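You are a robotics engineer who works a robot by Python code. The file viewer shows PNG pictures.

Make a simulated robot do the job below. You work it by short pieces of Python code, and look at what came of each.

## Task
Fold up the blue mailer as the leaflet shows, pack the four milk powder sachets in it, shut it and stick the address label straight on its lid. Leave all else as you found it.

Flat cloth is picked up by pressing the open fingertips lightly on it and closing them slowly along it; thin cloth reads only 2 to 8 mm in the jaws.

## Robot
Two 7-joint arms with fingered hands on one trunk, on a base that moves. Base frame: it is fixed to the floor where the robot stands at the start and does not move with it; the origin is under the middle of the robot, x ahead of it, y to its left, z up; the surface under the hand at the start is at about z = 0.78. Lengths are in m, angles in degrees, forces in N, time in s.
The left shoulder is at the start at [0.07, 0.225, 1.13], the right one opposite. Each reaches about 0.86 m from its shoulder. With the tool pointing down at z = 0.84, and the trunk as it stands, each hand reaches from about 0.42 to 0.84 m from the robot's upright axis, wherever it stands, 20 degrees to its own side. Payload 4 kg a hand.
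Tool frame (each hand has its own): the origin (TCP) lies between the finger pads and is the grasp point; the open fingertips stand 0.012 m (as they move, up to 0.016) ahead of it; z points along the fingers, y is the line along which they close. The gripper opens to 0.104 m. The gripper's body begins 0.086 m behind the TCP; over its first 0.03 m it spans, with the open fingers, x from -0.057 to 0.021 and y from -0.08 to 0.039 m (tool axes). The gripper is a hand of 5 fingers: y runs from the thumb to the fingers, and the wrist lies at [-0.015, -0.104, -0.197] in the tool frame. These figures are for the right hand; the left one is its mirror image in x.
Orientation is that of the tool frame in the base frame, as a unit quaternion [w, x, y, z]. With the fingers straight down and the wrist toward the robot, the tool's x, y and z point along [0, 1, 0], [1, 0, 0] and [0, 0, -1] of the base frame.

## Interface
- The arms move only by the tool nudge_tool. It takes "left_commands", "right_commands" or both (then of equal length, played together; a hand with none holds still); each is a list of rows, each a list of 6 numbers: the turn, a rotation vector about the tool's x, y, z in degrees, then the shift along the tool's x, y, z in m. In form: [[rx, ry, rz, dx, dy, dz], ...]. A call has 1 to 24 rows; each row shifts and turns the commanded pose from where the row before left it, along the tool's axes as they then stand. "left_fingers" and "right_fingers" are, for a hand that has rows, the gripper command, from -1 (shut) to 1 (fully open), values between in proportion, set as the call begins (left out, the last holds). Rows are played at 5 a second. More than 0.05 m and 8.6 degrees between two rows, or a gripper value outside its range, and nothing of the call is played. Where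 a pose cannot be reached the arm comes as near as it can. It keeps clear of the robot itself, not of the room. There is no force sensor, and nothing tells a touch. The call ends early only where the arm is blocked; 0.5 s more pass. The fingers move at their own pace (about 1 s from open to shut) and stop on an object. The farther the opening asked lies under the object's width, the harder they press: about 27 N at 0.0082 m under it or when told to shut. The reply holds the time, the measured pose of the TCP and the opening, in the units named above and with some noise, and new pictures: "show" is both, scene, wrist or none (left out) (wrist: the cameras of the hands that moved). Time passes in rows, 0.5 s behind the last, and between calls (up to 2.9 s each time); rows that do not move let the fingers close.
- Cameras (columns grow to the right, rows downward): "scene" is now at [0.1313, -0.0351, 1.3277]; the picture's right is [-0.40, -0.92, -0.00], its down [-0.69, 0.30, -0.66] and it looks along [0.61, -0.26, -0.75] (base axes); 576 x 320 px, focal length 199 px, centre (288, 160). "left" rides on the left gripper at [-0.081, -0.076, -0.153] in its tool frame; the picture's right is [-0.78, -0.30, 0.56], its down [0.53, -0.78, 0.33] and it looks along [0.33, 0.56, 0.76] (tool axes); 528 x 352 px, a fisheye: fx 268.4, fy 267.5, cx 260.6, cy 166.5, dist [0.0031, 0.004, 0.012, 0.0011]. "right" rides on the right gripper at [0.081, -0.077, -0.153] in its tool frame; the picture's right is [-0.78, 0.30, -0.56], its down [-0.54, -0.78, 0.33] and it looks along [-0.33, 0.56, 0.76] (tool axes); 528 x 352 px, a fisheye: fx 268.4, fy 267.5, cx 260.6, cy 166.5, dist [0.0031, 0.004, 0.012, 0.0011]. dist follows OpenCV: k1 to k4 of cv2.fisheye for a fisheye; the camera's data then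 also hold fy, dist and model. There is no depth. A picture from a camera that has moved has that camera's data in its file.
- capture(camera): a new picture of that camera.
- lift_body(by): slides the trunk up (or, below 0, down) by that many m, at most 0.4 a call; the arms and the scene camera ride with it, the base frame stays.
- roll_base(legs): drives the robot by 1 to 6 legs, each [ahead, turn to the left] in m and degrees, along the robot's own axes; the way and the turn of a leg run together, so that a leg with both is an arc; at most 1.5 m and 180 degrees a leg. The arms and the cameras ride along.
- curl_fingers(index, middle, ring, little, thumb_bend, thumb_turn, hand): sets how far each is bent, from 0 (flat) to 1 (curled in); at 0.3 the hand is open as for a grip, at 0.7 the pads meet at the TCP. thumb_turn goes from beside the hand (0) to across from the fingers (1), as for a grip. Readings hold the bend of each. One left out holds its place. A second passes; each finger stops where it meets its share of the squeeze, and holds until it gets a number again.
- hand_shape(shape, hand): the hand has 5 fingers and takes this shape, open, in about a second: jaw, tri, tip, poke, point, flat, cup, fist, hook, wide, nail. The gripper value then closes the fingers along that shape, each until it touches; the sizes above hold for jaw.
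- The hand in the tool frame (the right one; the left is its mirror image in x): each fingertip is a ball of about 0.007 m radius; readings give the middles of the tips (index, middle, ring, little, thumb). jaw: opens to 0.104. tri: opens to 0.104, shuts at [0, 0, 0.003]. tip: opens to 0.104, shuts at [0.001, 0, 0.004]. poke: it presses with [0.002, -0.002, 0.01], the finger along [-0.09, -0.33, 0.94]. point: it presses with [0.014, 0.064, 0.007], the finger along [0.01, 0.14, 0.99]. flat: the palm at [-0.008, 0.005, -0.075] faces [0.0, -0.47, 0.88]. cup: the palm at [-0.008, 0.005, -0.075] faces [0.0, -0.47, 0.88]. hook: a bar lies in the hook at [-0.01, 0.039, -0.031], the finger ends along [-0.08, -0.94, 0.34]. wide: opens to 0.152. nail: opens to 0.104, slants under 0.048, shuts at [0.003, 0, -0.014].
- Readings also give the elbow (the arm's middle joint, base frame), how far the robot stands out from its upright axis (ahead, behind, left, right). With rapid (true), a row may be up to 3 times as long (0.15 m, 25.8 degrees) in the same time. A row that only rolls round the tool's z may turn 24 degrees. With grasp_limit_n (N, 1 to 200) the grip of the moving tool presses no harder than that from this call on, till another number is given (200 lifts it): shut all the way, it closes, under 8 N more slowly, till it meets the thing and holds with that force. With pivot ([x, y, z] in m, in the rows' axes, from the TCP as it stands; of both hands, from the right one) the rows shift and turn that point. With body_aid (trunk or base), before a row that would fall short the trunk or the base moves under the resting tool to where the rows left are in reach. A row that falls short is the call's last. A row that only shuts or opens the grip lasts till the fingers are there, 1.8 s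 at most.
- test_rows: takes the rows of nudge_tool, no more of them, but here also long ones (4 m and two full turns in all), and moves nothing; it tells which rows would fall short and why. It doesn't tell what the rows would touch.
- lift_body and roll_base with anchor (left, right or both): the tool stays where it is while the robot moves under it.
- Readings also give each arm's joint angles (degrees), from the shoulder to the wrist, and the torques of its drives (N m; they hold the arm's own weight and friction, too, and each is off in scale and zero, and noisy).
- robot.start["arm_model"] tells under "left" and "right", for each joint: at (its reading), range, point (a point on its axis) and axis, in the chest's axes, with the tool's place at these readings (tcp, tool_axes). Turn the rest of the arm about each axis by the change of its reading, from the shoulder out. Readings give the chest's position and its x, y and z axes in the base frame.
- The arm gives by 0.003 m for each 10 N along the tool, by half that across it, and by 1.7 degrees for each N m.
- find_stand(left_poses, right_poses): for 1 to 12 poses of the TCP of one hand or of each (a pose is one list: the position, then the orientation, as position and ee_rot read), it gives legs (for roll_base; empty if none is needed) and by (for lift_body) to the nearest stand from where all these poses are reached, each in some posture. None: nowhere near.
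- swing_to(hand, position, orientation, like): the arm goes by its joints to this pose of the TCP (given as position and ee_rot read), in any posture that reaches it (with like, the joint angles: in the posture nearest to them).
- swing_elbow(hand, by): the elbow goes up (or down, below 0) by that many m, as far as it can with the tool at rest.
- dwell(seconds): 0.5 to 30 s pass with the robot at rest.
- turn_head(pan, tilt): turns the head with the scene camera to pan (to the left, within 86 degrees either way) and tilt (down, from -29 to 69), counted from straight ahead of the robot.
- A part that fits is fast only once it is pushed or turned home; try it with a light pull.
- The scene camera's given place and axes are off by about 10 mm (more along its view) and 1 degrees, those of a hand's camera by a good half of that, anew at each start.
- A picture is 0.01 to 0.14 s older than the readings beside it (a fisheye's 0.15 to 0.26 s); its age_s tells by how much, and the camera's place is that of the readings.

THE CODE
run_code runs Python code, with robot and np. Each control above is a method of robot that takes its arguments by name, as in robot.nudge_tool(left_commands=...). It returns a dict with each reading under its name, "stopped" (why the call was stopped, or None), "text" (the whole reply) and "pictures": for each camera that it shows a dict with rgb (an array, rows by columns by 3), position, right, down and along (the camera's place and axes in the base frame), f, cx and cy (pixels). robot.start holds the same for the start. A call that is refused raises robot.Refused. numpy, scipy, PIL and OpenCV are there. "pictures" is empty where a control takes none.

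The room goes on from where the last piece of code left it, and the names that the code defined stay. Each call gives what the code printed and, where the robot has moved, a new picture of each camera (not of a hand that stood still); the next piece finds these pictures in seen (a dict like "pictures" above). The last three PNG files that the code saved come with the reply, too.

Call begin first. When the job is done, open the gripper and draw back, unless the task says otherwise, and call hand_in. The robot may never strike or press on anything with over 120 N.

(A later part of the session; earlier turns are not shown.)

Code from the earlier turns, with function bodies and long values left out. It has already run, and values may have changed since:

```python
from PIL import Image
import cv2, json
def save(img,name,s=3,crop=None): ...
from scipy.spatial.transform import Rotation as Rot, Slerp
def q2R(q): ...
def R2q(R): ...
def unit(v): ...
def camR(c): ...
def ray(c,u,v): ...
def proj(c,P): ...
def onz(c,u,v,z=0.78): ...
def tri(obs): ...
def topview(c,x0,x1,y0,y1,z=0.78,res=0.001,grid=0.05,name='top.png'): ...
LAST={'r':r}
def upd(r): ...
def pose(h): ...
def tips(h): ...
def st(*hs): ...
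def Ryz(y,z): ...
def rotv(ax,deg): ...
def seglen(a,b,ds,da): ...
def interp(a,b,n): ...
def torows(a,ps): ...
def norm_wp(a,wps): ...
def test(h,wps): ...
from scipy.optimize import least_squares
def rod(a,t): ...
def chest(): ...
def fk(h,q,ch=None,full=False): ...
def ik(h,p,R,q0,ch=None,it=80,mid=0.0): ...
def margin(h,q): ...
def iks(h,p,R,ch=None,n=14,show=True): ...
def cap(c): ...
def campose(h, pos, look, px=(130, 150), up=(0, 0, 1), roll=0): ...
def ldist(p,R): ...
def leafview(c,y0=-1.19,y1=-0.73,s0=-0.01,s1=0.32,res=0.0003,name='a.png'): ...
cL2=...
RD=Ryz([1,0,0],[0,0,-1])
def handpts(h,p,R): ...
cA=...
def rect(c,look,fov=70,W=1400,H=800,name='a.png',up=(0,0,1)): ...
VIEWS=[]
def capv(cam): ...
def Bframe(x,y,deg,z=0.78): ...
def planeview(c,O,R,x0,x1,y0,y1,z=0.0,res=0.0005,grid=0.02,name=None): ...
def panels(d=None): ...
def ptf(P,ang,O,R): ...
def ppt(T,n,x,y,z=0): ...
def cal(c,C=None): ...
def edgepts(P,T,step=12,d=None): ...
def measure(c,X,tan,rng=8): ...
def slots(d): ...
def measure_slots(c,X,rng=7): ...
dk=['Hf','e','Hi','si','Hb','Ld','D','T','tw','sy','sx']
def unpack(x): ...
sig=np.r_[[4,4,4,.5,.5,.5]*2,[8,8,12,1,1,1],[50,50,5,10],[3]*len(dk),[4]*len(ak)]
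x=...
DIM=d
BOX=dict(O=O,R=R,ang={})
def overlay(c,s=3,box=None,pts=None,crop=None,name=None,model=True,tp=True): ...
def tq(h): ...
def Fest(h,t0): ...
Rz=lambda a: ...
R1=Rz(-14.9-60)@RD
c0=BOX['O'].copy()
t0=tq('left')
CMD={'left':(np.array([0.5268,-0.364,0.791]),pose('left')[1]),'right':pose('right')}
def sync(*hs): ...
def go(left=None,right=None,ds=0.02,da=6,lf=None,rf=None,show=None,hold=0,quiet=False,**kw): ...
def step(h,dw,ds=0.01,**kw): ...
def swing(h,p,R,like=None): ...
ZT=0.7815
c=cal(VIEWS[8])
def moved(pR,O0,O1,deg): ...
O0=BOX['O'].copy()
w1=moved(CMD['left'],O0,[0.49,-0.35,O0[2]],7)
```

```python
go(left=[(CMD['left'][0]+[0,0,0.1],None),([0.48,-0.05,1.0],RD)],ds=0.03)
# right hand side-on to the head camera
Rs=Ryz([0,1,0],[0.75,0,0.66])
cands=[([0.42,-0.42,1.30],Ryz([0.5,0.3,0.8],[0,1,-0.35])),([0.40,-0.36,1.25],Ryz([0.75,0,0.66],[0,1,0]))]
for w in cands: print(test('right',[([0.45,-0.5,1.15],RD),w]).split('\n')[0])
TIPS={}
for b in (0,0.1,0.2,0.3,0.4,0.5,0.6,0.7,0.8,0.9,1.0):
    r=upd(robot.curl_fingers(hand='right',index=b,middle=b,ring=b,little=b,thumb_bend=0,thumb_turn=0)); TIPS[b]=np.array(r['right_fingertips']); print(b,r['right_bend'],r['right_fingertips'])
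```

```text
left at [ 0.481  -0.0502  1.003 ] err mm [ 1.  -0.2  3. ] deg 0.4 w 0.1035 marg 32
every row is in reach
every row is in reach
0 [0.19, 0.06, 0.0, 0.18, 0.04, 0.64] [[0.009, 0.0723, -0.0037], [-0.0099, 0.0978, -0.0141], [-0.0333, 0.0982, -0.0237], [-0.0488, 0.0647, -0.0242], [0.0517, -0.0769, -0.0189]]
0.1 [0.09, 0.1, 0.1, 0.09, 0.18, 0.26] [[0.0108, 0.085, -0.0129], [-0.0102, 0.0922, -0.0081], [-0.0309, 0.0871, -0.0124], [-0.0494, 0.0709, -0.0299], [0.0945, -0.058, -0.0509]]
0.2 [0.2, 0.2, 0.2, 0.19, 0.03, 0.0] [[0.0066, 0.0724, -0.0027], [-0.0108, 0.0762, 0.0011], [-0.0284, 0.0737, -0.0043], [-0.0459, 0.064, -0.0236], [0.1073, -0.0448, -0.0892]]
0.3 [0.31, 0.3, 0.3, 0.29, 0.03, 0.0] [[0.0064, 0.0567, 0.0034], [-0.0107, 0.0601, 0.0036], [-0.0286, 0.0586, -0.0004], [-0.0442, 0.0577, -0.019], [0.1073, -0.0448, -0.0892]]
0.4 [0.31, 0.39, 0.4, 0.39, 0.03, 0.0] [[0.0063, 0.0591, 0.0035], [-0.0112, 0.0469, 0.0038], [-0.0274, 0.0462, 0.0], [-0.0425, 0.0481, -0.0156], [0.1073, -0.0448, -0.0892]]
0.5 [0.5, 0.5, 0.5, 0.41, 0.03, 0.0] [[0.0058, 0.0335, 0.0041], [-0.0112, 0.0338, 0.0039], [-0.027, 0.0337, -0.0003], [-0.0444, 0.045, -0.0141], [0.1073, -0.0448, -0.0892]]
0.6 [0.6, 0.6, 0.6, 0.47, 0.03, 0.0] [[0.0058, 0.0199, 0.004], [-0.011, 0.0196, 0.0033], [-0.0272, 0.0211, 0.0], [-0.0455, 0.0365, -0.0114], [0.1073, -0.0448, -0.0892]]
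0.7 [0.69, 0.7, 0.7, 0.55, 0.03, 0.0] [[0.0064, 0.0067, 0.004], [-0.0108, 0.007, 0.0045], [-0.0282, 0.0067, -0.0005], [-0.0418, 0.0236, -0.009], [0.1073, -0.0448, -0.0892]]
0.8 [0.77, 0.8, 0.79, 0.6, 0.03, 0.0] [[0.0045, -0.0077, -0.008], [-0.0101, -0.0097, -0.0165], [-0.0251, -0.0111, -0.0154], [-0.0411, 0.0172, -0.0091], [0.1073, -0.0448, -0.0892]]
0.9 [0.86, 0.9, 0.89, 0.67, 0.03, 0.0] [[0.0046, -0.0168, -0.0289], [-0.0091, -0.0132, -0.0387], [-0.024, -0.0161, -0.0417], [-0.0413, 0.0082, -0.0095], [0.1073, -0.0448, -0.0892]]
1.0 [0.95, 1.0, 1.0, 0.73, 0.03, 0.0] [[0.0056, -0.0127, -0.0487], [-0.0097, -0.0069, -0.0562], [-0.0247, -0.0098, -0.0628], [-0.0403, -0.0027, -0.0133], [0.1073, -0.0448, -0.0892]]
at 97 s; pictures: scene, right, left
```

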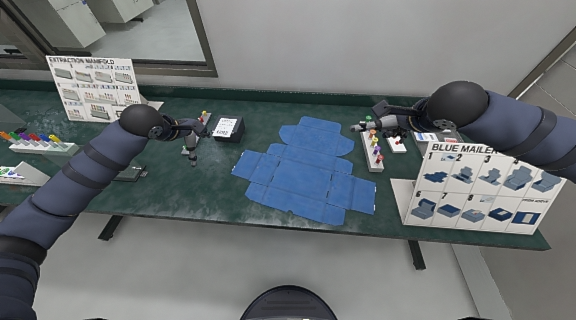

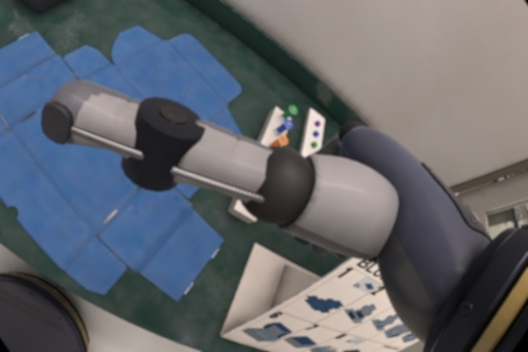

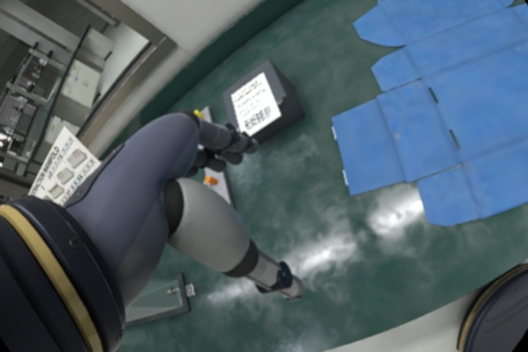

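```python
def shape(h,s): return upd(robot.hand_shape(hand=h,shape=s))
def wait(t): return upd(robot.dwell(seconds=t))
shape('right','jaw'); wait(1)
w=([0.31,-0.31,1.29],Ryz([0.66,0,0.75],[0,1,0]))
t=test('right',[([0.45,-0.45,1.2],w[1]),w]); print(t)
if 'every' in t:
    go(right=[([0.45,-0.45,1.2],w[1]),w],ds=0.03)
    upd(robot.turn_head(pan=-6,tilt=41))
    ims=[]
    p,R=pose('right')
    for s,g in [('jaw',None),('nail',-0.3),('hook',None),('flat',None),('wide',None),('point',None)]:
        shape('right',s)
        if g is not None: go(right=[None],rf=g,hold=3,quiet=True)
        wait(1.5); c=capv('scene'); print(s,LAST['r']['right_bend'],LAST['r']['right_fingertips'])
        im=planeview(cal(c),p,np.array([R[:,1],R[:,2],R[:,0]]).T,-0.12,0.13,-0.18,0.04,z=0.005,res=0.0004); ims.append(im)
    Image.fromarray(np.vstack([np.hstack(ims[:3]),np.hstack(ims[3:])])).save('a.png')
```

```text
every row is in reach
right fingertips at the last pose, as now bent (base frame): [[0.343, -0.309, 1.34], [0.356, -0.308, 1.329], [0.368, -0.311, 1.319], [0.379, -0.331, 1.307], [0.27, -0.311, 1.248]]
right at [ 0.3113 -0.3105  1.2922] err mm [ 1.3 -0.5  2.2] deg 0.1 w 0.0974 marg 0
jaw [0.31, 0.3, 0.3, 0.3, 0.17, 0.97] [[0.0055, 0.0577, 0.0021], [-0.0114, 0.0604, 0.0039], [-0.0272, 0.0596, 0.0008], [-0.0431, 0.0572, -0.0197], [0.0002, -0.0597, 0.001]]
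nail [0.67, 0.93, 0.95, 0.96, 0.46, 1.0] [[0.0025, 0.025, -0.014], [-0.0098, -0.0034, -0.0466], [-0.0254, -0.0071, -0.0549], [-0.0373, -0.0077, -0.061], [0.0008, -0.0262, -0.0149]]
hook [0.59, 0.52, 0.58, 0.68, 0.76, 0.14] [[0.0078, 0.0331, -0.0165], [-0.0116, 0.0376, -0.0095], [-0.0278, 0.0309, -0.0149], [-0.0468, 0.0208, -0.0306], [0.0493, 0.0475, -0.041]]
flat [0.0, 0.0, 0.0, 0.0, 0.32, 0.0] [[0.0117, 0.0962, -0.0246], [-0.0111, 0.106, -0.0191], [-0.0338, 0.0988, -0.0242], [-0.0541, 0.0761, -0.0359], [0.0414, 0.0564, -0.0471]]
wide [0.14, 0.16, 0.13, 0.0, 0.0, 1.0] [[0.0065, 0.0831, -0.0138], [-0.0115, 0.0832, -0.0138], [-0.0272, 0.0847, -0.0165], [-0.0461, 0.0777, -0.0381], [0.0006, -0.0821, -0.0146]]
point [0.29, 1.0, 1.0, 1.0, 0.99, 0.87] [[0.0131, 0.0626, -0.0001], [-0.0095, -0.0064, -0.0571], [-0.0255, -0.0094, -0.0622], [-0.037, -0.0095, -0.0669], [0.0182, 0.0301, -0.0275]]
at 125 s; pictures: scene, right, a.png
```

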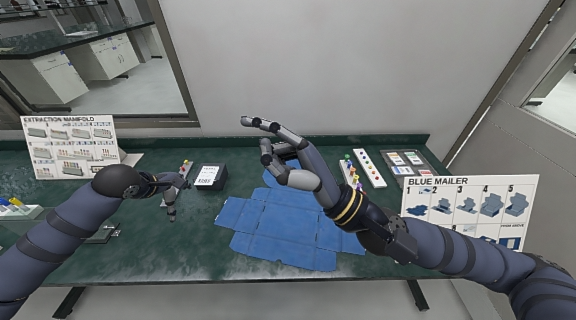

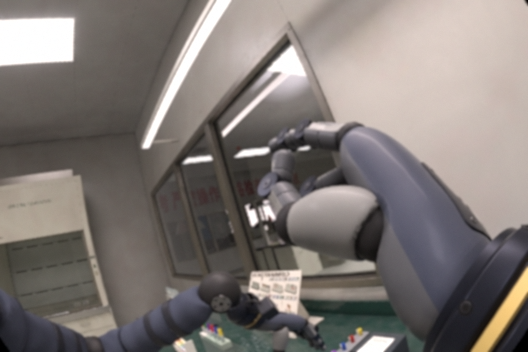

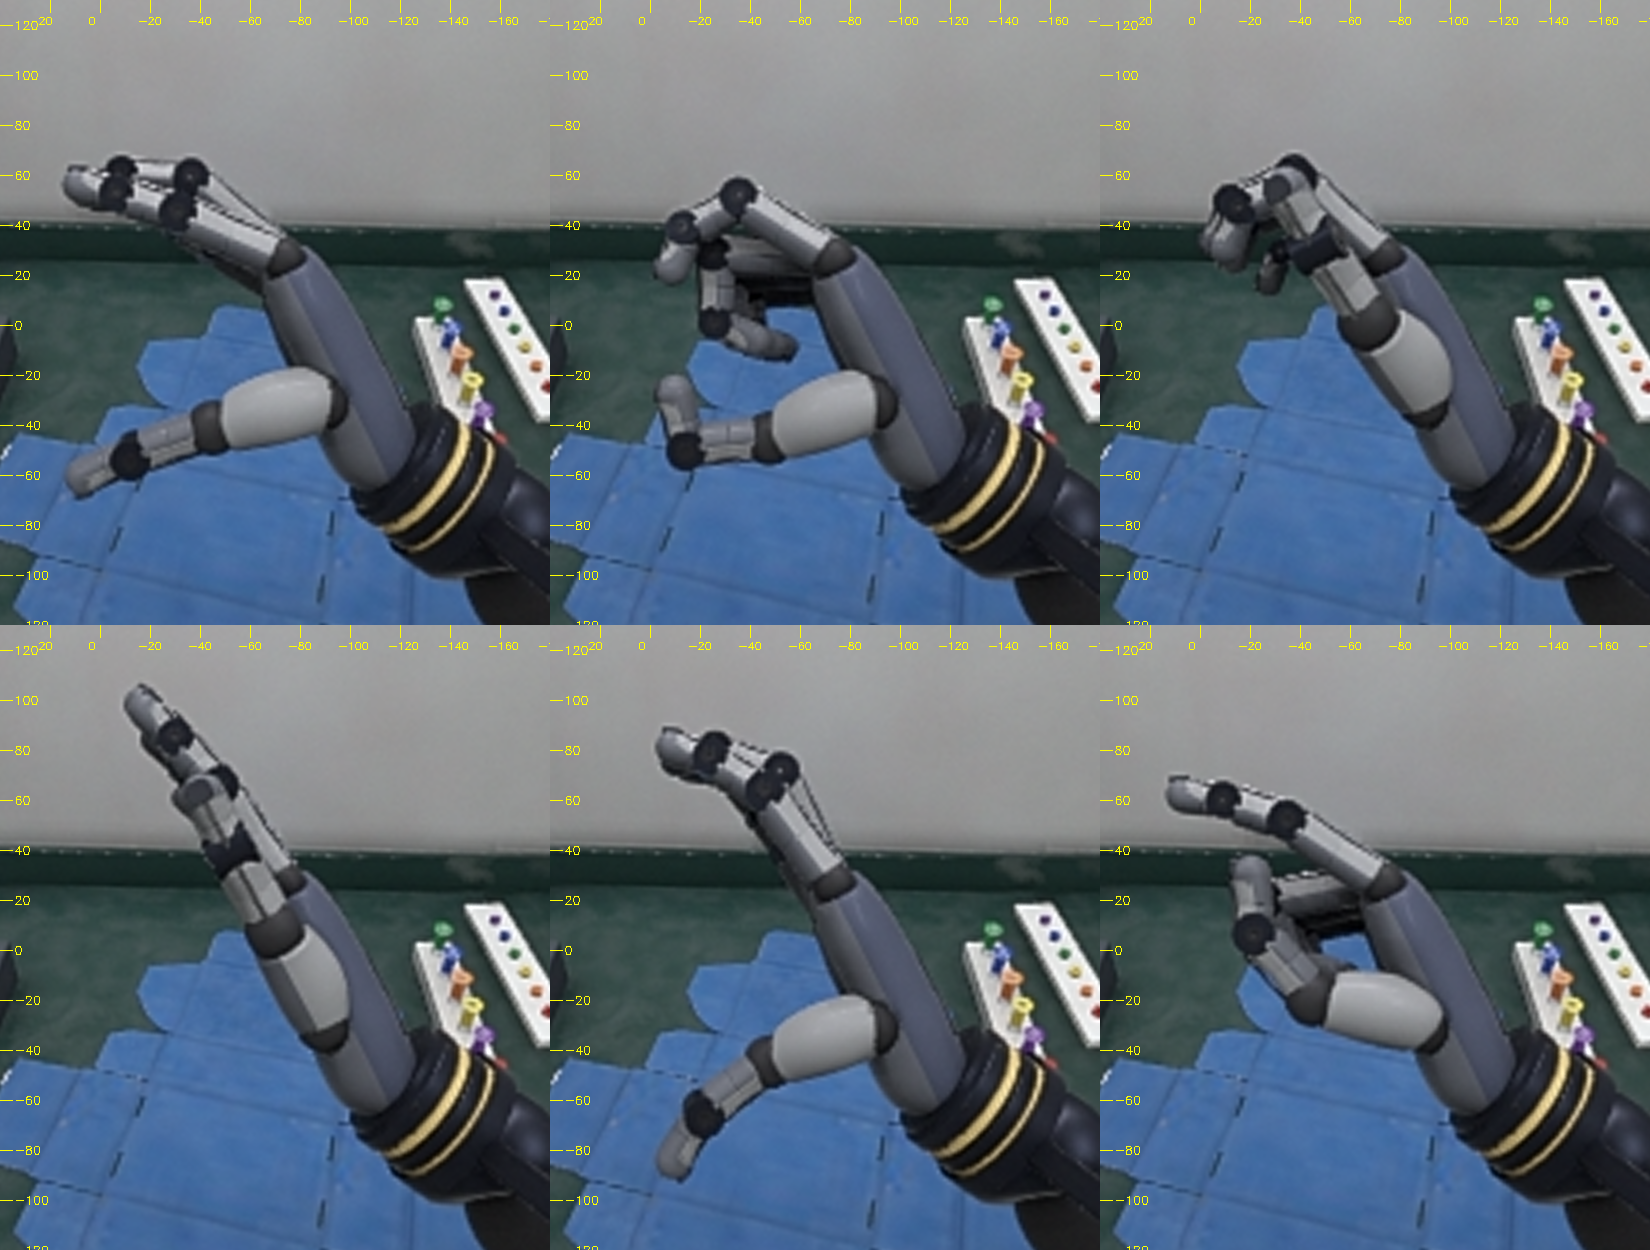

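```python
cHand=c; cHand['tips']=tips('right'); st('right')
shape('right','jaw')
go(right=[([0.45,-0.45,1.2],None),([0.48,-0.55,1.08],RD)],ds=0.03); st('right')
def zoom(c,crop,s=10,grid=10):
    x0,y0,x1,y1=crop; im=np.array(Image.fromarray(c['rgb'][y0:y1,x0:x1]).resize((int((x1-x0)*s),int((y1-y0)*s)),Image.BICUBIC))
    for x in range(-(-x0//grid)*grid,x1,grid):
        u=int((x-x0+0.5)*s); cv2.line(im,(u,0),(u,10),(255,255,0),1); cv2.putText(im,str(x),(u-12,22),0,0.4,(255,255,0),1)
    for y in range(-(-y0//grid)*grid,y1,grid):
        u=int((y-y0+0.5)*s); cv2.line(im,(0,u),(10,u),(255,255,0),1); cv2.putText(im,str(y),(12,u+4),0,0.4,(255,255,0),1)
    return im
im=np.vstack([np.hstack([zoom(cL2,(260,130,340,190)),zoom(cL2,(210,275,290,335))]),np.hstack([zoom(cA,(195,120,275,180)),zoom(cA,(245,255,325,315))])])
Image.fromarray(im).save('a.png')
Image.fromarray(zoom(cHand,(230,100,330,200))).save('b.png'); print(proj(cal(cHand),cHand['tips']))
```

```text
right p [ 0.31   -0.3117  1.2928] y [ 0.66 -0.    0.75] z [0. 1. 0.] w 0.0959 q [37.1, 46.5, -53.5, 143.6, 135.7, 19.5, -32.9] elb [0.2029, -0.7977, 1.0982]
right at [ 0.4807 -0.5485  1.0809] err mm [0.7 1.5 0.9] deg 0.4 w 0.0962 marg 21
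right p [ 0.4807 -0.5485  1.0809] y [ 1. -0.  0.] z [ 0.  0. -1.] w 0.0962 q [62.8, 56.3, -57.2, 123.3, 49.4, -88.8, 61.5] elb [0.2292, -0.8319, 1.1962]
[[248.8586 119.174 ]
 [291.033  167.4564]
 [293.885  169.0104]
 [296.3512 168.7541]
 [269.2427 141.7333]]
at 132 s; pictures: scene, right, a.png, b.png
```

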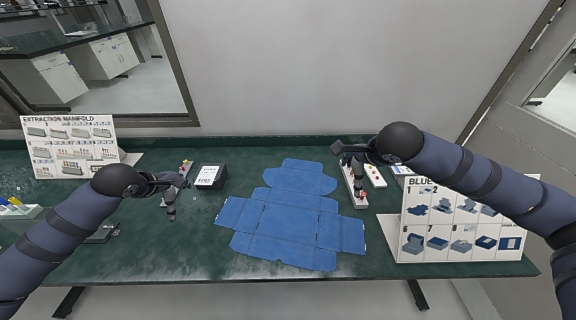

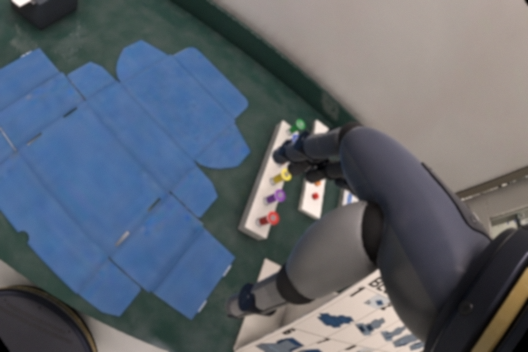

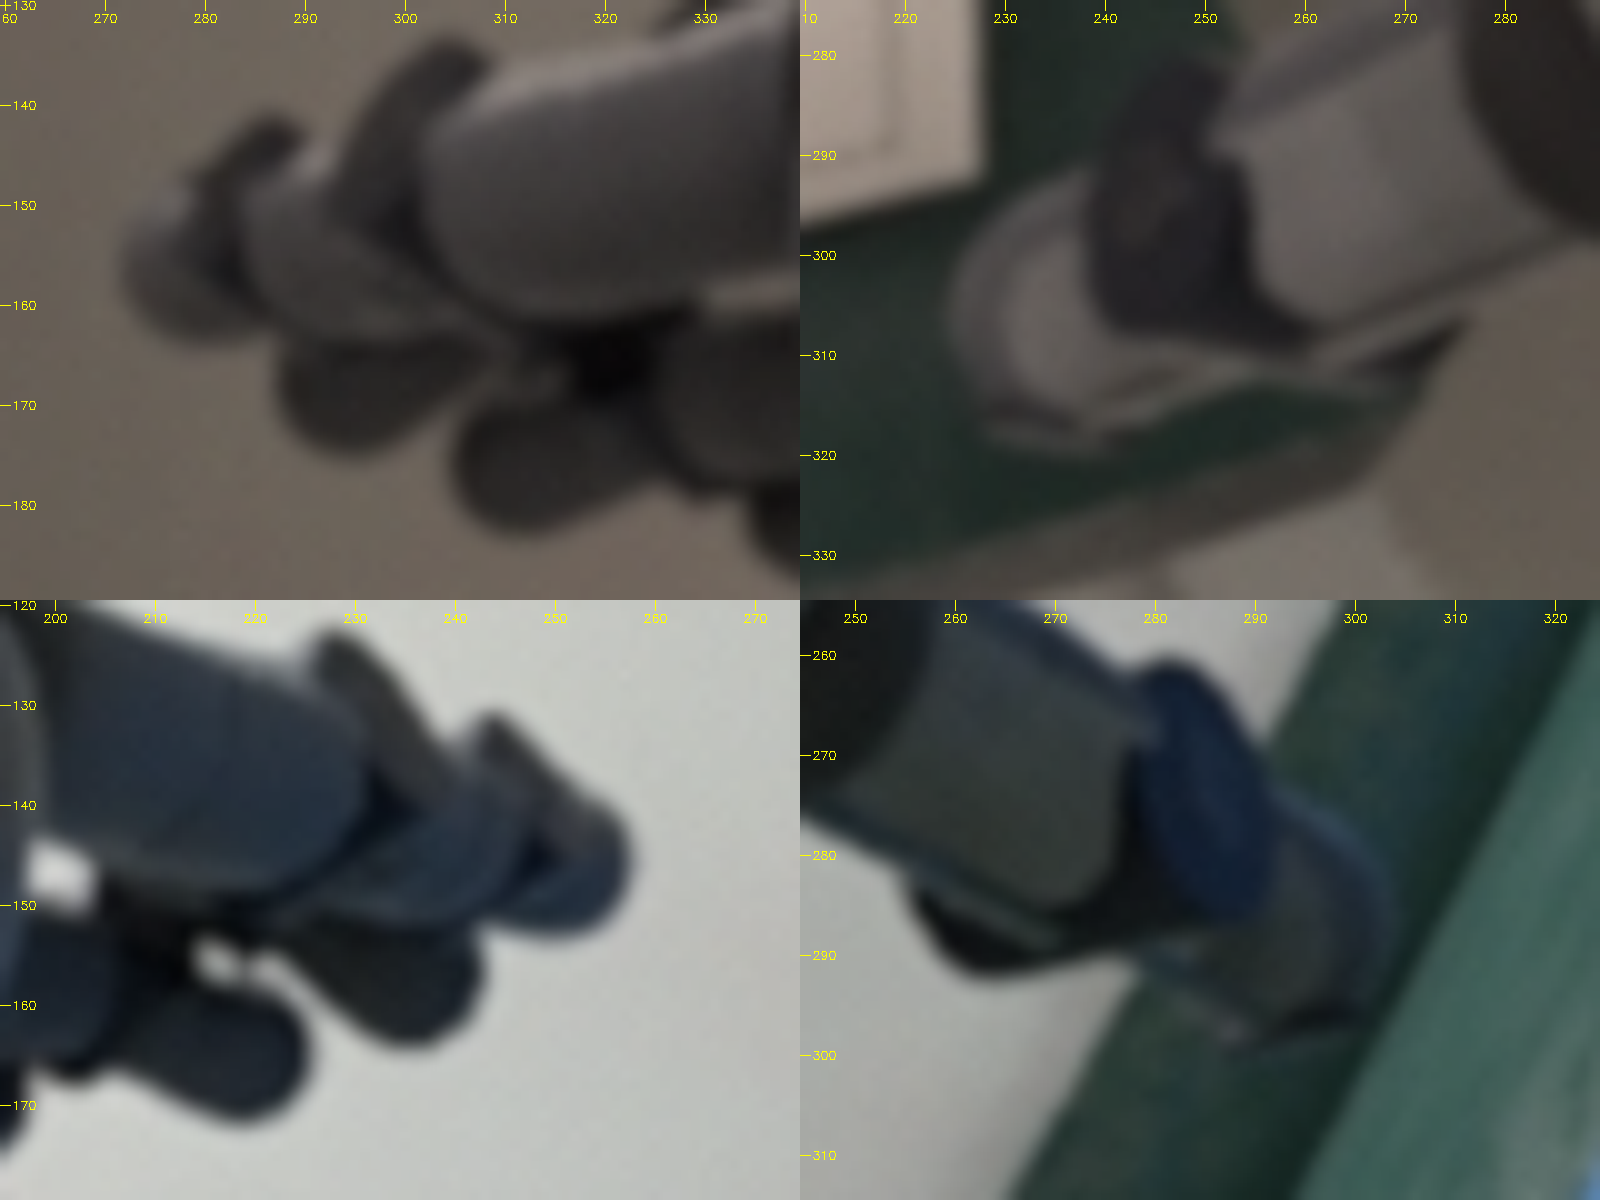

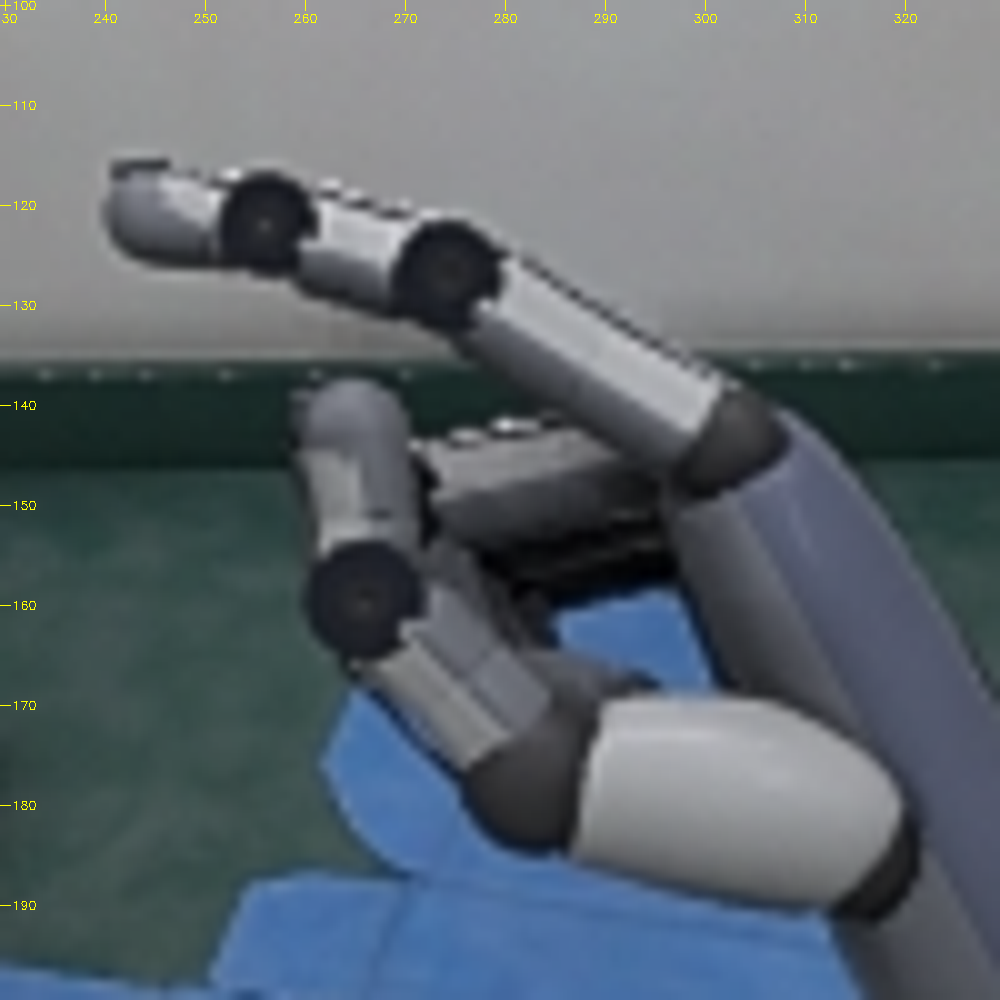

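```python
ft={h:np.array(robot.start[h+'_fingertips']) for h in ('left','right')}
TO=[]
for h,vi,uv in (('right',8,[(279.5,156),(294.5,167.5),(312,175.5),(235.5,305.5)]),('left',4,[(250,145.5),(235.5,156.5),(218.5,164.5),(292.5,286.5)])):
    p,R=VIEWS[vi]['tool']; TO.append((VIEWS[vi],p+ft[h][[0,1,2,4]]@R.T,np.array(uv),2.5))
TO.append((cHand,cHand['tips'][[0,4]],np.array([(244.5,121),(265,142.5)]),2.0))
V2=VIEWS+[cHand]
DIM0=dict(DIM)
for k_,x_ in zip(dk,x[22:22+len(dk)]): DIM[k_]-=x_
wv=[1,1,1,1,1,1,1,0.3,1,1,1]
for it,rng in enumerate((4,4,3)):
    C,O,R,d,ang=unpack(x); P=panels(d); X,tn=edgepts(P,ptf(P,ang,O,R))
    M=[measure(cal(c,C),X,tn,rng if c['cam']!='scene' else 2) for c in V2]; MS=[measure_slots(cal(c,C),O+slots(d)@R.T) if j>0 and c['cam']!='scene' else [] for j,c in enumerate(V2)]
    def fun(x,parts=False):
        C,O,R,d,ang=unpack(x); P=panels(d); X,_=edgepts(P,ptf(P,ang,O,R)); out=[]; XS=O+slots(d)@R.T
        for c,m,ms,w in zip(V2,M,MS,wv):
            cc=cal(c,C); u=proj(cc,X); e=[(u[i]-q)@n for i,q,n in m]; us=proj(cc,XS)
            for i,q in ms: e+=list(2*(us[i]-q))
            out.append(np.array(e)*w*0.3)
        for c,X,uv,w in TO: out.append((proj(cal(c,C),X)-uv).ravel()*w*0.5)
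        return out if parts else np.r_[np.concatenate(out),x/sig,(O[2]-0.7835)*3000,x[22+len(dk):]/2]
    x=least_squares(fun,x,loss='soft_l1',f_scale=0.7,max_nfev=10).x
print([(len(e),round(float(np.median(abs(e)))/0.3,2)) for e in fun(x,True)],fun(x,True)[-3:])
C,O,R,d,ang=unpack(x); print(x[:18].reshape(3,6).round(2),O,x[21]-14,{k:round(float(d[k]),1) for k in dk},{k:round(float(v),1) for k,v in ang.items()})
CAL=C; DIM=d; BOX=dict(O=O,R=R,ang={})
```

```text
[(102, 0.28), (76, 0.36), (63, 0.22), (72, 0.57), (56, 0.76), (63, 0.24), (58, 0.66), (32, 0.81), (119, 0.39), (133, 0.15), (73, 0.17), (8, 0.93), (8, 1.76), (4, 1.22)] [array([ 0.3221, -0.3385, -0.0922,  0.4042,  0.2296,  0.974 ,  0.238 ,  0.1159]), array([ 0.607 ,  0.5093,  1.0209, -0.5457, -0.0418,  0.4091,  0.2364, -0.7508]), array([ 0.2135, -0.5941, -0.0541,  0.5202])]
[[-1.78  3.35 -2.45 -0.17 -0.2  -0.2 ]
 [-0.3  -3.53  5.15  0.11 -0.41  0.31]
 [ 4.74  1.19  0.19  0.01 -0.09  0.51]] [ 0.5319 -0.3759  0.7834] -14.784542258629187 {'Hf': 80.5, 'e': 71.4, 'Hi': 78.1, 'si': 72.4, 'Hb': 81.0, 'Ld': 149.5, 'D': 72.7, 'T': 76.0, 'tw': 104.9, 'sy': 114.3, 'sx': 40.0} {'F': -1.1, 'B': -0.2, 'L': 0.2, 'T': 0.0, 'EFl': 0.9, 'EFr': -0.4, 'EBl': 0.2, 'EBr': -0.5, 'Sl': -0.1, 'Sr': -0.6, 'Il': 0.0, 'Ir': -0.2, 'Dl': -0.1, 'Dr': -0.5}
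at 132 s; pictures: none, as the robot has not moved
```

```python
def touch(h,dirn,stepm=0.0015,F=5,nmax=12,verbose=True):
    t0=tq(h); dirn=unit(dirn)
    for i in range(nmax):
        step(h,dirn*stepm,quiet=True); f=Fest(h,t0); lag=(CMD[h][0]-pose(h)[0])@dirn
        if verbose: print(' ',pose(h)[0],'lag %.1f'%(lag*1000),f.round(1),'tipz',tips(h)[:,2].round(4))
        if -f@dirn>F: return t0
    print('no touch'); return t0
upd(robot.turn_head(pan=0,tilt=58))
shape('left','wide'); wait(1)
c0=BOX['O'].copy(); R1=Rz(-14.8-80)@RD
print(test('left',[([c0[0],c0[1],0.9],R1),([c0[0],c0[1],0.78],R1),([0.44,-0.28,0.78],Rz(14.9)@R1)]))
go(left=[([c0[0],c0[1],0.9],R1),([c0[0],c0[1],0.787],R1)],ds=0.025,hold=1); print(tips('left'))
t0=touch('left',[0,0,-1],0.002,F=8)
```

```text
left hand would fall short: row 2 (row 2: the arm is stretched; short by 0.005 m and 0.0 degrees; another posture of the arm reaches the last pose; with body_aid the robot looks for a place from which the rows are in reach)
left fingertips at the last pose, as now bent (base frame): [[0.447, -0.363, 0.793], [0.465, -0.36, 0.792], [0.481, -0.358, 0.796], [0.498, -0.35, 0.817], [0.425, -0.199, 0.795]]
left at [ 0.5332 -0.3771  0.7867] err mm [ 1.3 -1.2 -0.3] deg 0.5 w 0.1517 marg 6
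[[ 0.5204 -0.4575  0.8002]
 [ 0.5382 -0.4609  0.7995]
 [ 0.5545 -0.4618  0.8025]
 [ 0.5734 -0.4586  0.8245]
 [ 0.5406 -0.2943  0.8022]]
  [ 0.5322 -0.3758  0.785 ] lag 0.0 [0.3 1.5 0.2] tipz [0.7981 0.7975 0.8005 0.8224 0.8008]
  [ 0.5307 -0.3753  0.7834] lag 0.4 [-0.1  0.7  0.2] tipz [0.7965 0.7959 0.7989 0.8208 0.7992]
  [ 0.5307 -0.3753  0.7833] lag 2.3 [0.1 0.  0.4] tipz [0.7968 0.7961 0.7991 0.8211 0.7988]
  [ 0.5292 -0.3752  0.7808] lag 1.8 [ 0.1  0.4 -0.8] tipz [0.7943 0.7936 0.7966 0.8186 0.7963]
  [ 0.5281 -0.3754  0.7792] lag 2.2 [-0.1  0.9  0.5] tipz [0.7927 0.7921 0.7951 0.817  0.7947]
  [ 0.5282 -0.3752  0.7792] lag 4.2 [0.4 0.2 0.6] tipz [0.7927 0.7921 0.7951 0.817  0.7947]
  [ 0.5274 -0.3756  0.777 ] lag 4.0 [0.4 1.8 2.7] tipz [0.7906 0.7891 0.7931 0.815  0.7923]
  [ 0.5258 -0.3745  0.7768] lag 5.8 [1.6 1.6 2.8] tipz [0.7909 0.7914 0.7934 0.8153 0.7916]
  [ 0.5271 -0.3742  0.7778] lag 8.8 [ 1.6 -0.   2.5] tipz [0.7917 0.7924 0.7942 0.8161 0.7928]
  [ 0.5269 -0.374   0.7774] lag 10.4 [1.1 0.7 4.5] tipz [0.7915 0.7922 0.794  0.816  0.7922]
  [ 0.5265 -0.3753  0.7745] lag 9.5 [1.2 1.7 7.9] tipz [0.7891 0.7886 0.7916 0.8135 0.7888]
  [ 0.5265 -0.3754  0.7746] lag 11.6 [1.  1.5 8. ] tipz [0.7891 0.789  0.7918 0.8137 0.7892]
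at 150 s; pictures: scene, left
```

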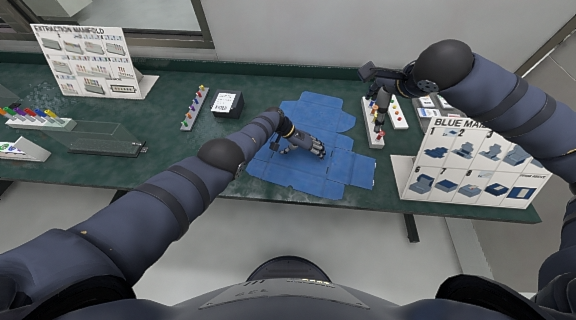

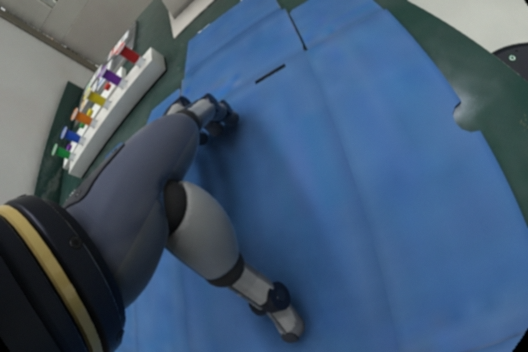

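```python
def lift(by,**kw):
    z0={h:pose(h)[0] for h in CMD}; r=upd(robot.lift_body(by=by,**kw))
    for h in CMD:
        if kw.get('anchor') not in (h,'both'): CMD[h]=(CMD[h][0]+[0,0,by],CMD[h][1])
    print('chest',r['chest position'],[(pose(h)[0]-CMD[h][0]).round(4) for h in CMD]); return r
go(left=[([c0[0],c0[1],0.90],None)],right=[(CMD['right'][0]+[0,0,0.03],None)],hold=1)
lift(-0.08)
go(left=[([c0[0],c0[1],0.783],None)],hold=1); st('left')
t0=touch('left',[0,0,-1],0.002,F=8)
w1=moved(CMD['left'],c0,[0.51,-0.35,c0[2]],4)
go(left=[w1],ds=0.006,da=2,hold=1); print(Fest('left',t0))
overlay(capv('scene'),s=5,crop=(180,60,420,230),name='a.png');
```

```text
left at [ 0.5242 -0.3752  0.9089] err mm [-7.7  0.7  8.9] deg 0.6 w 0.1522 marg 23
right at [ 0.479  -0.5516  1.1108] err mm [-1.  -1.6  0.8] deg 0.3 w 0.0962 marg 21
chest [-0.0496, -0.3565, 1.1974] [array([-0.0071,  0.0001,  0.0099]), array([-0.0007, -0.0024,  0.0025])]
left at [ 0.524  -0.3747  0.793 ] err mm [-7.9  1.2 10. ] deg 0.7 w 0.1522 marg 22
left p [ 0.524  -0.3747  0.793 ] y [-0.08 -1.   -0.01] z [-0.01  0.01 -1.  ] w 0.1522 q [51.7, -1.0, -45.5, 48.8, 67.5, -76.5, -69.4] elb [0.2705, -0.131, 1.0004]
  [ 0.5245 -0.3749  0.7914] lag 10.4 [-0.2  2.   1.4] tipz [0.8045 0.8035 0.8069 0.8288 0.8087]
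  [ 0.5243 -0.3746  0.7889] lag 9.9 [0.4 1.3 1.3] tipz [0.802  0.801  0.8044 0.8263 0.8062]
  [ 0.5257 -0.3744  0.787 ] lag 10.0 [0.3 1.6 1.7] tipz [0.8001 0.7991 0.8025 0.8244 0.8043]
  [ 0.5249 -0.3742  0.7842] lag 9.2 [0.4 1.2 1.5] tipz [0.7973 0.7963 0.7997 0.8216 0.8015]
  [ 0.5246 -0.3757  0.7818] lag 8.8 [-0.1  1.1  1.9] tipz [0.7949 0.7939 0.7973 0.8192 0.7991]
  [ 0.5254 -0.3752  0.7789] lag 7.9 [0.4 0.2 0.2] tipz [0.792  0.791  0.7945 0.8164 0.7962]
  [ 0.5255 -0.3754  0.7768] lag 7.8 [0.2 1.6 1.7] tipz [0.7899 0.7889 0.7923 0.8142 0.7941]
  [ 0.5246 -0.3746  0.7753] lag 8.3 [0.4 0.5 0.7] tipz [0.7888 0.789  0.7912 0.8131 0.7923]
  [ 0.5251 -0.3748  0.775 ] lag 10.0 [0.1 1.3 5. ] tipz [0.7889 0.7892 0.7915 0.8134 0.7915]
  [ 0.5243 -0.3758  0.7754] lag 12.4 [-0.1  1.8  6.5] tipz [0.7899 0.7894 0.7926 0.8145 0.7912]
  [ 0.5241 -0.3759  0.7742] lag 13.2 [-0.2  2.5  9.3] tipz [0.7891 0.7893 0.7917 0.8137 0.7891]
left at [ 0.5036 -0.3516  0.7736] err mm [-6.4 -1.6 12.6] deg 0.8 w 0.1522 marg 30
[ 1.689  -0.9558  9.8105]
at 164 s; pictures: scene, right, left, a.png
```

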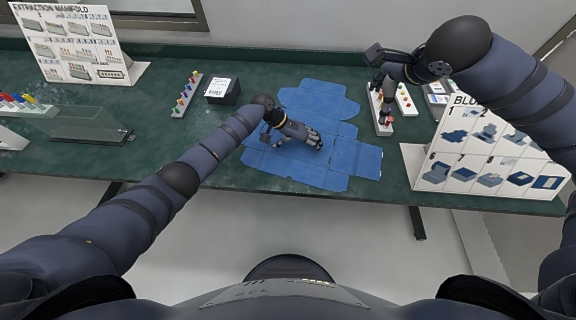

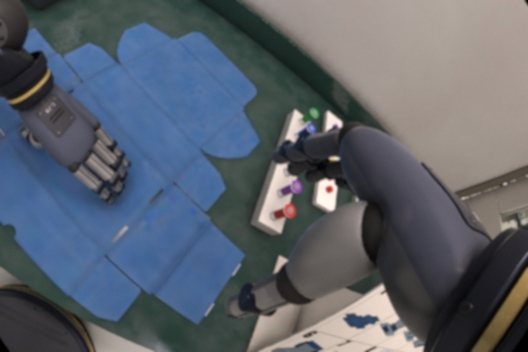

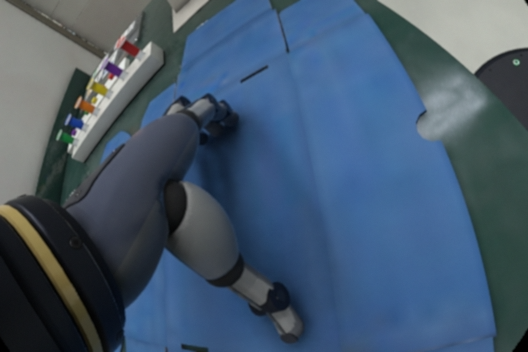

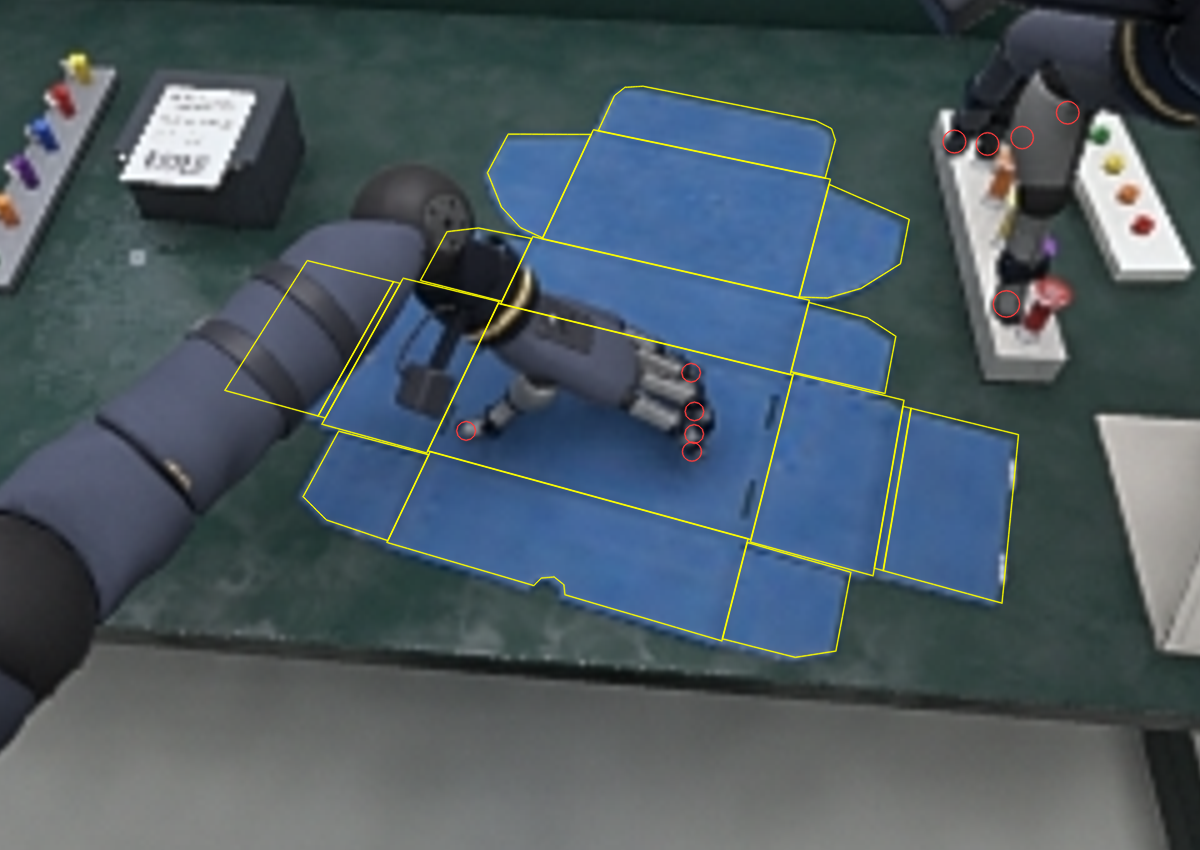

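```python
step('left',[0,0,0.09],ds=0.02,hold=2); sync('left')
shape('left','jaw'); go(left=[None],lf=-0.75,hold=4); sync('left')
def fitflat(views,box=None,keys=(),rng=(8,4,3),skip=()):
    box=box or BOX; P=panels(); P={n:(v[:4]+([],) if n in skip else v) for n,v in P.items()}
    def un(x):
        a=dict(box['ang']); 
        for i,k in enumerate(keys): a[k]=a.get(k,0)+x[3+i]
        return dict(O=box['O']+np.array([x[0],x[1],0])*1e-3,R=Rz(x[2])@box['R'],ang=a)
    x=np.zeros(3+len(keys)); cs=[cal(c) for c in views]
    for g in rng:
        b=un(x); X,tn=edgepts(P,ptf(P,b['ang'],b['O'],b['R'])); M=[measure(c,X,tn,g if c['cam']!='scene' else max(2,g//2)) for c in cs]
        def f(x):
            b=un(x); X,_=edgepts(P,ptf(P,b['ang'],b['O'],b['R'])); e=[]
            for c,m in zip(cs,M):
                u=proj(c,X); e+=[(u[i]-q)@n for i,q,n in m]
            return np.r_[e,x*0.02]
        s=least_squares(f,x,loss='soft_l1',f_scale=0.5,max_nfev=15); x=s.x
    b=un(x); print('fit',b['O'],'yaw %.1f'%yaw(b),{k:round(float(v),1) for k,v in b['ang'].items()},'n',[len(m) for m in M],'med %.2f'%np.median(abs(s.fun))); return b
def yaw(b=None):
    b=b or BOX; return float(np.degrees(np.arctan2(b['R'][1,0],b['R'][0,0])))
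def W(x,y,z=0): return BOX['O']+BOX['R']@np.array([x,y,z])/1000
def Bc(P): return ((np.array(P)-BOX['O'])@BOX['R']*1000).round(1)
BOX=fitflat([capv('scene'),capv('right')])
RhL=BOX['R']@Rz(-90)@RD
go(left=[(W(25,65,80),RhL),(W(25,65,18),RhL)],hold=1)
t0L=touch('left',[0,0,-1],0.002,F=7)
shape('right','nail'); go(right=[None],rf=-0.3,hold=4); wait(1); sync('right'); print(LAST['r']['right_fingertips'])
def tipT(h,i): return np.array(LAST['r'][h+'_fingertips'][i])
def place(h,i,P,R): return (np.array(P)-R@tipT(h,i),R)
Rsc=BOX['R']@rotv([0,1,0],-4)@RD; print(Rsc)
w=place('right',4,W(-157-16,-60,30),Rsc); print(test('right',[(w[0]+[0.02,-0.04,0.12],Rsc),w]))
```

```text
left at [ 0.5038 -0.3511  0.8608] err mm [-6.2 -1.1  9.8] deg 0.9 w 0.1517 marg 31
left at [ 0.5037 -0.3512  0.8606] err mm [-0.1 -0.1 -0.2] deg 0.0 w 0.0118 marg 31
fit [ 0.5288 -0.3725  0.7834] yaw -14.7 {} n [112, 100] med 0.26
left at [ 0.567  -0.3139  0.8022] err mm [-2.4  2.   0.8] deg 0.4 w 0.0118 marg 4
  [ 0.5666 -0.3142  0.7996] lag 0.2 [-0.4  1.2  0.9] tipz [0.7962 0.7962 0.7999 0.8114 0.7968]
  [ 0.5664 -0.3148  0.7989] lag 1.5 [-0.3 -0.9 -1.1] tipz [0.7954 0.7956 0.7993 0.8108 0.7961]
  [ 0.5669 -0.3142  0.7985] lag 3.1 [-0.4  0.1 -0.5] tipz [0.7951 0.7951 0.7988 0.8103 0.7957]
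  [ 0.5657 -0.3151  0.7974] lag 4.0 [-0.8  0.3  0.4] tipz [0.794  0.794  0.7977 0.8092 0.7946]
  [ 0.5648 -0.3152  0.795 ] lag 3.6 [-1.2 -0.5  1. ] tipz [0.7916 0.7916 0.7953 0.8068 0.7922]
  [ 0.5648 -0.3156  0.7948] lag 5.4 [ 0.2 -0.5  3.8] tipz [0.7913 0.7915 0.7952 0.8067 0.792 ]
  [ 0.5646 -0.3153  0.7947] lag 7.3 [-1.6  0.6  7.5] tipz [0.7905 0.7914 0.7951 0.8067 0.7919]
right at [ 0.4784 -0.549   1.0316] err mm [-1.6  1.   1.6] deg 0.3 w 0.0357 marg 21
[[0.0026, 0.0259, -0.013], [-0.0092, -0.0045, -0.047], [-0.025, -0.0073, -0.0546], [-0.0354, -0.0073, -0.0624], [0.0015, -0.0264, -0.0152]]
[[ 0.2533  0.965   0.0675]
 [ 0.9674 -0.2527 -0.0177]
 [ 0.      0.0698 -0.9976]]
every row is in reach
right fingertips at the last pose, as now bent (base frame): [[0.397, -0.4, 0.816], [0.363, -0.402, 0.848], [0.356, -0.417, 0.856], [0.352, -0.427, 0.863], [0.347, -0.387, 0.815]]
at 186 s; pictures: scene, right, left
```

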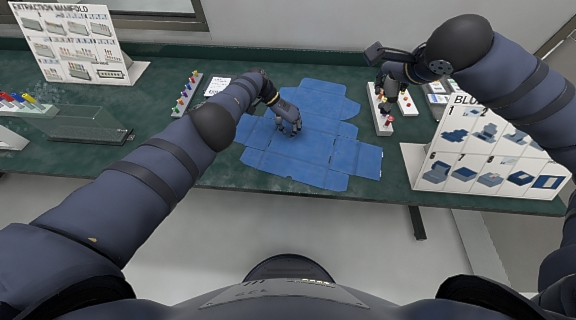

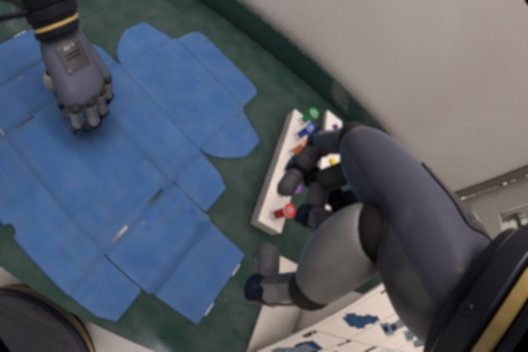

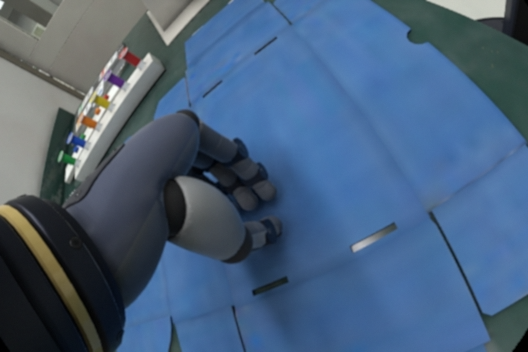

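```python
Rsc=BOX['R']@rotv([0,1,0],-6.5)@RD
w=place('right',4,W(-157-16,-60,16),Rsc)
go(right=[(w[0]+[0.02,-0.04,0.12],Rsc),w],ds=0.025,hold=1); st('right')
t0R=touch('right',[0,0,-1],0.0015,F=3); print(Bc(tips('right')))
def views(*cams,s=2.5,model=True,crop=None,name='a.png'):
    cs=[capv(c) for c in cams]; LAST['cs']=cs; return cs
cs=views('right','scene')
overlay(cs[0],s=6,crop=(170,130,380,352),name='a.png');
```

```text
right at [ 0.3725 -0.3951  0.7885] err mm [-0.4  0.1  1.2] deg 0.2 w 0.0359 marg 11
right p [ 0.3725 -0.3951  0.7885] y [ 0.96 -0.25  0.11] z [ 0.11 -0.03 -0.99] w 0.0359 q [43.6, 25.9, -88.4, 117.2, 2.1, -104.1, 102.2] elb [0.2544, -0.6894, 0.9753]
  [ 0.3728 -0.3962  0.7865] lag 0.7 [-1.1 -0.5  1.8] tipz [0.8023 0.8327 0.84   0.8477 0.7986]
  [ 0.3744 -0.3955  0.7848] lag 0.5 [-0.9 -0.2  1.6] tipz [0.8006 0.831  0.8383 0.846  0.7969]
  [ 0.3743 -0.3962  0.7836] lag 0.8 [-0.8 -0.3  1.3] tipz [0.7994 0.8298 0.8371 0.8449 0.7958]
  [ 0.3738 -0.3952  0.7817] lag 0.4 [-1.1 -0.4  1.8] tipz [0.7975 0.8279 0.8352 0.843  0.7939]
  [ 0.3734 -0.396   0.7813] lag 1.5 [-0.9 -0.3  1.7] tipz [0.7971 0.8275 0.8348 0.8426 0.7935]
  [ 0.3727 -0.3948  0.7794] lag 1.1 [-0.5 -0.2  0.5] tipz [0.7952 0.8256 0.8329 0.8407 0.7916]
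  [ 0.372  -0.396   0.7786] lag 1.8 [-0.8 -0.2  1.3] tipz [0.7944 0.8248 0.8321 0.8399 0.7908]
  [ 0.373  -0.3965  0.7763] lag 1.0 [-1.  -0.4  2.3] tipz [0.7921 0.8225 0.8298 0.8375 0.7884]
  [ 0.3714 -0.396   0.7756] lag 1.8 [-0.2  0.2  2.5] tipz [0.7914 0.8218 0.829  0.8368 0.7878]
  [ 0.3718 -0.3959  0.7754] lag 3.1 [-1.4 -0.5  4.7] tipz [0.7912 0.8216 0.8288 0.8366 0.7876]
[[-121.6  -59.8    7.8]
 [-155.5  -71.7   38.2]
 [-159.1  -87.5   45.5]
 [-160.   -97.9   53.2]
 [-173.8  -60.9    4.2]]
at 196 s; pictures: scene, right, a.png
```

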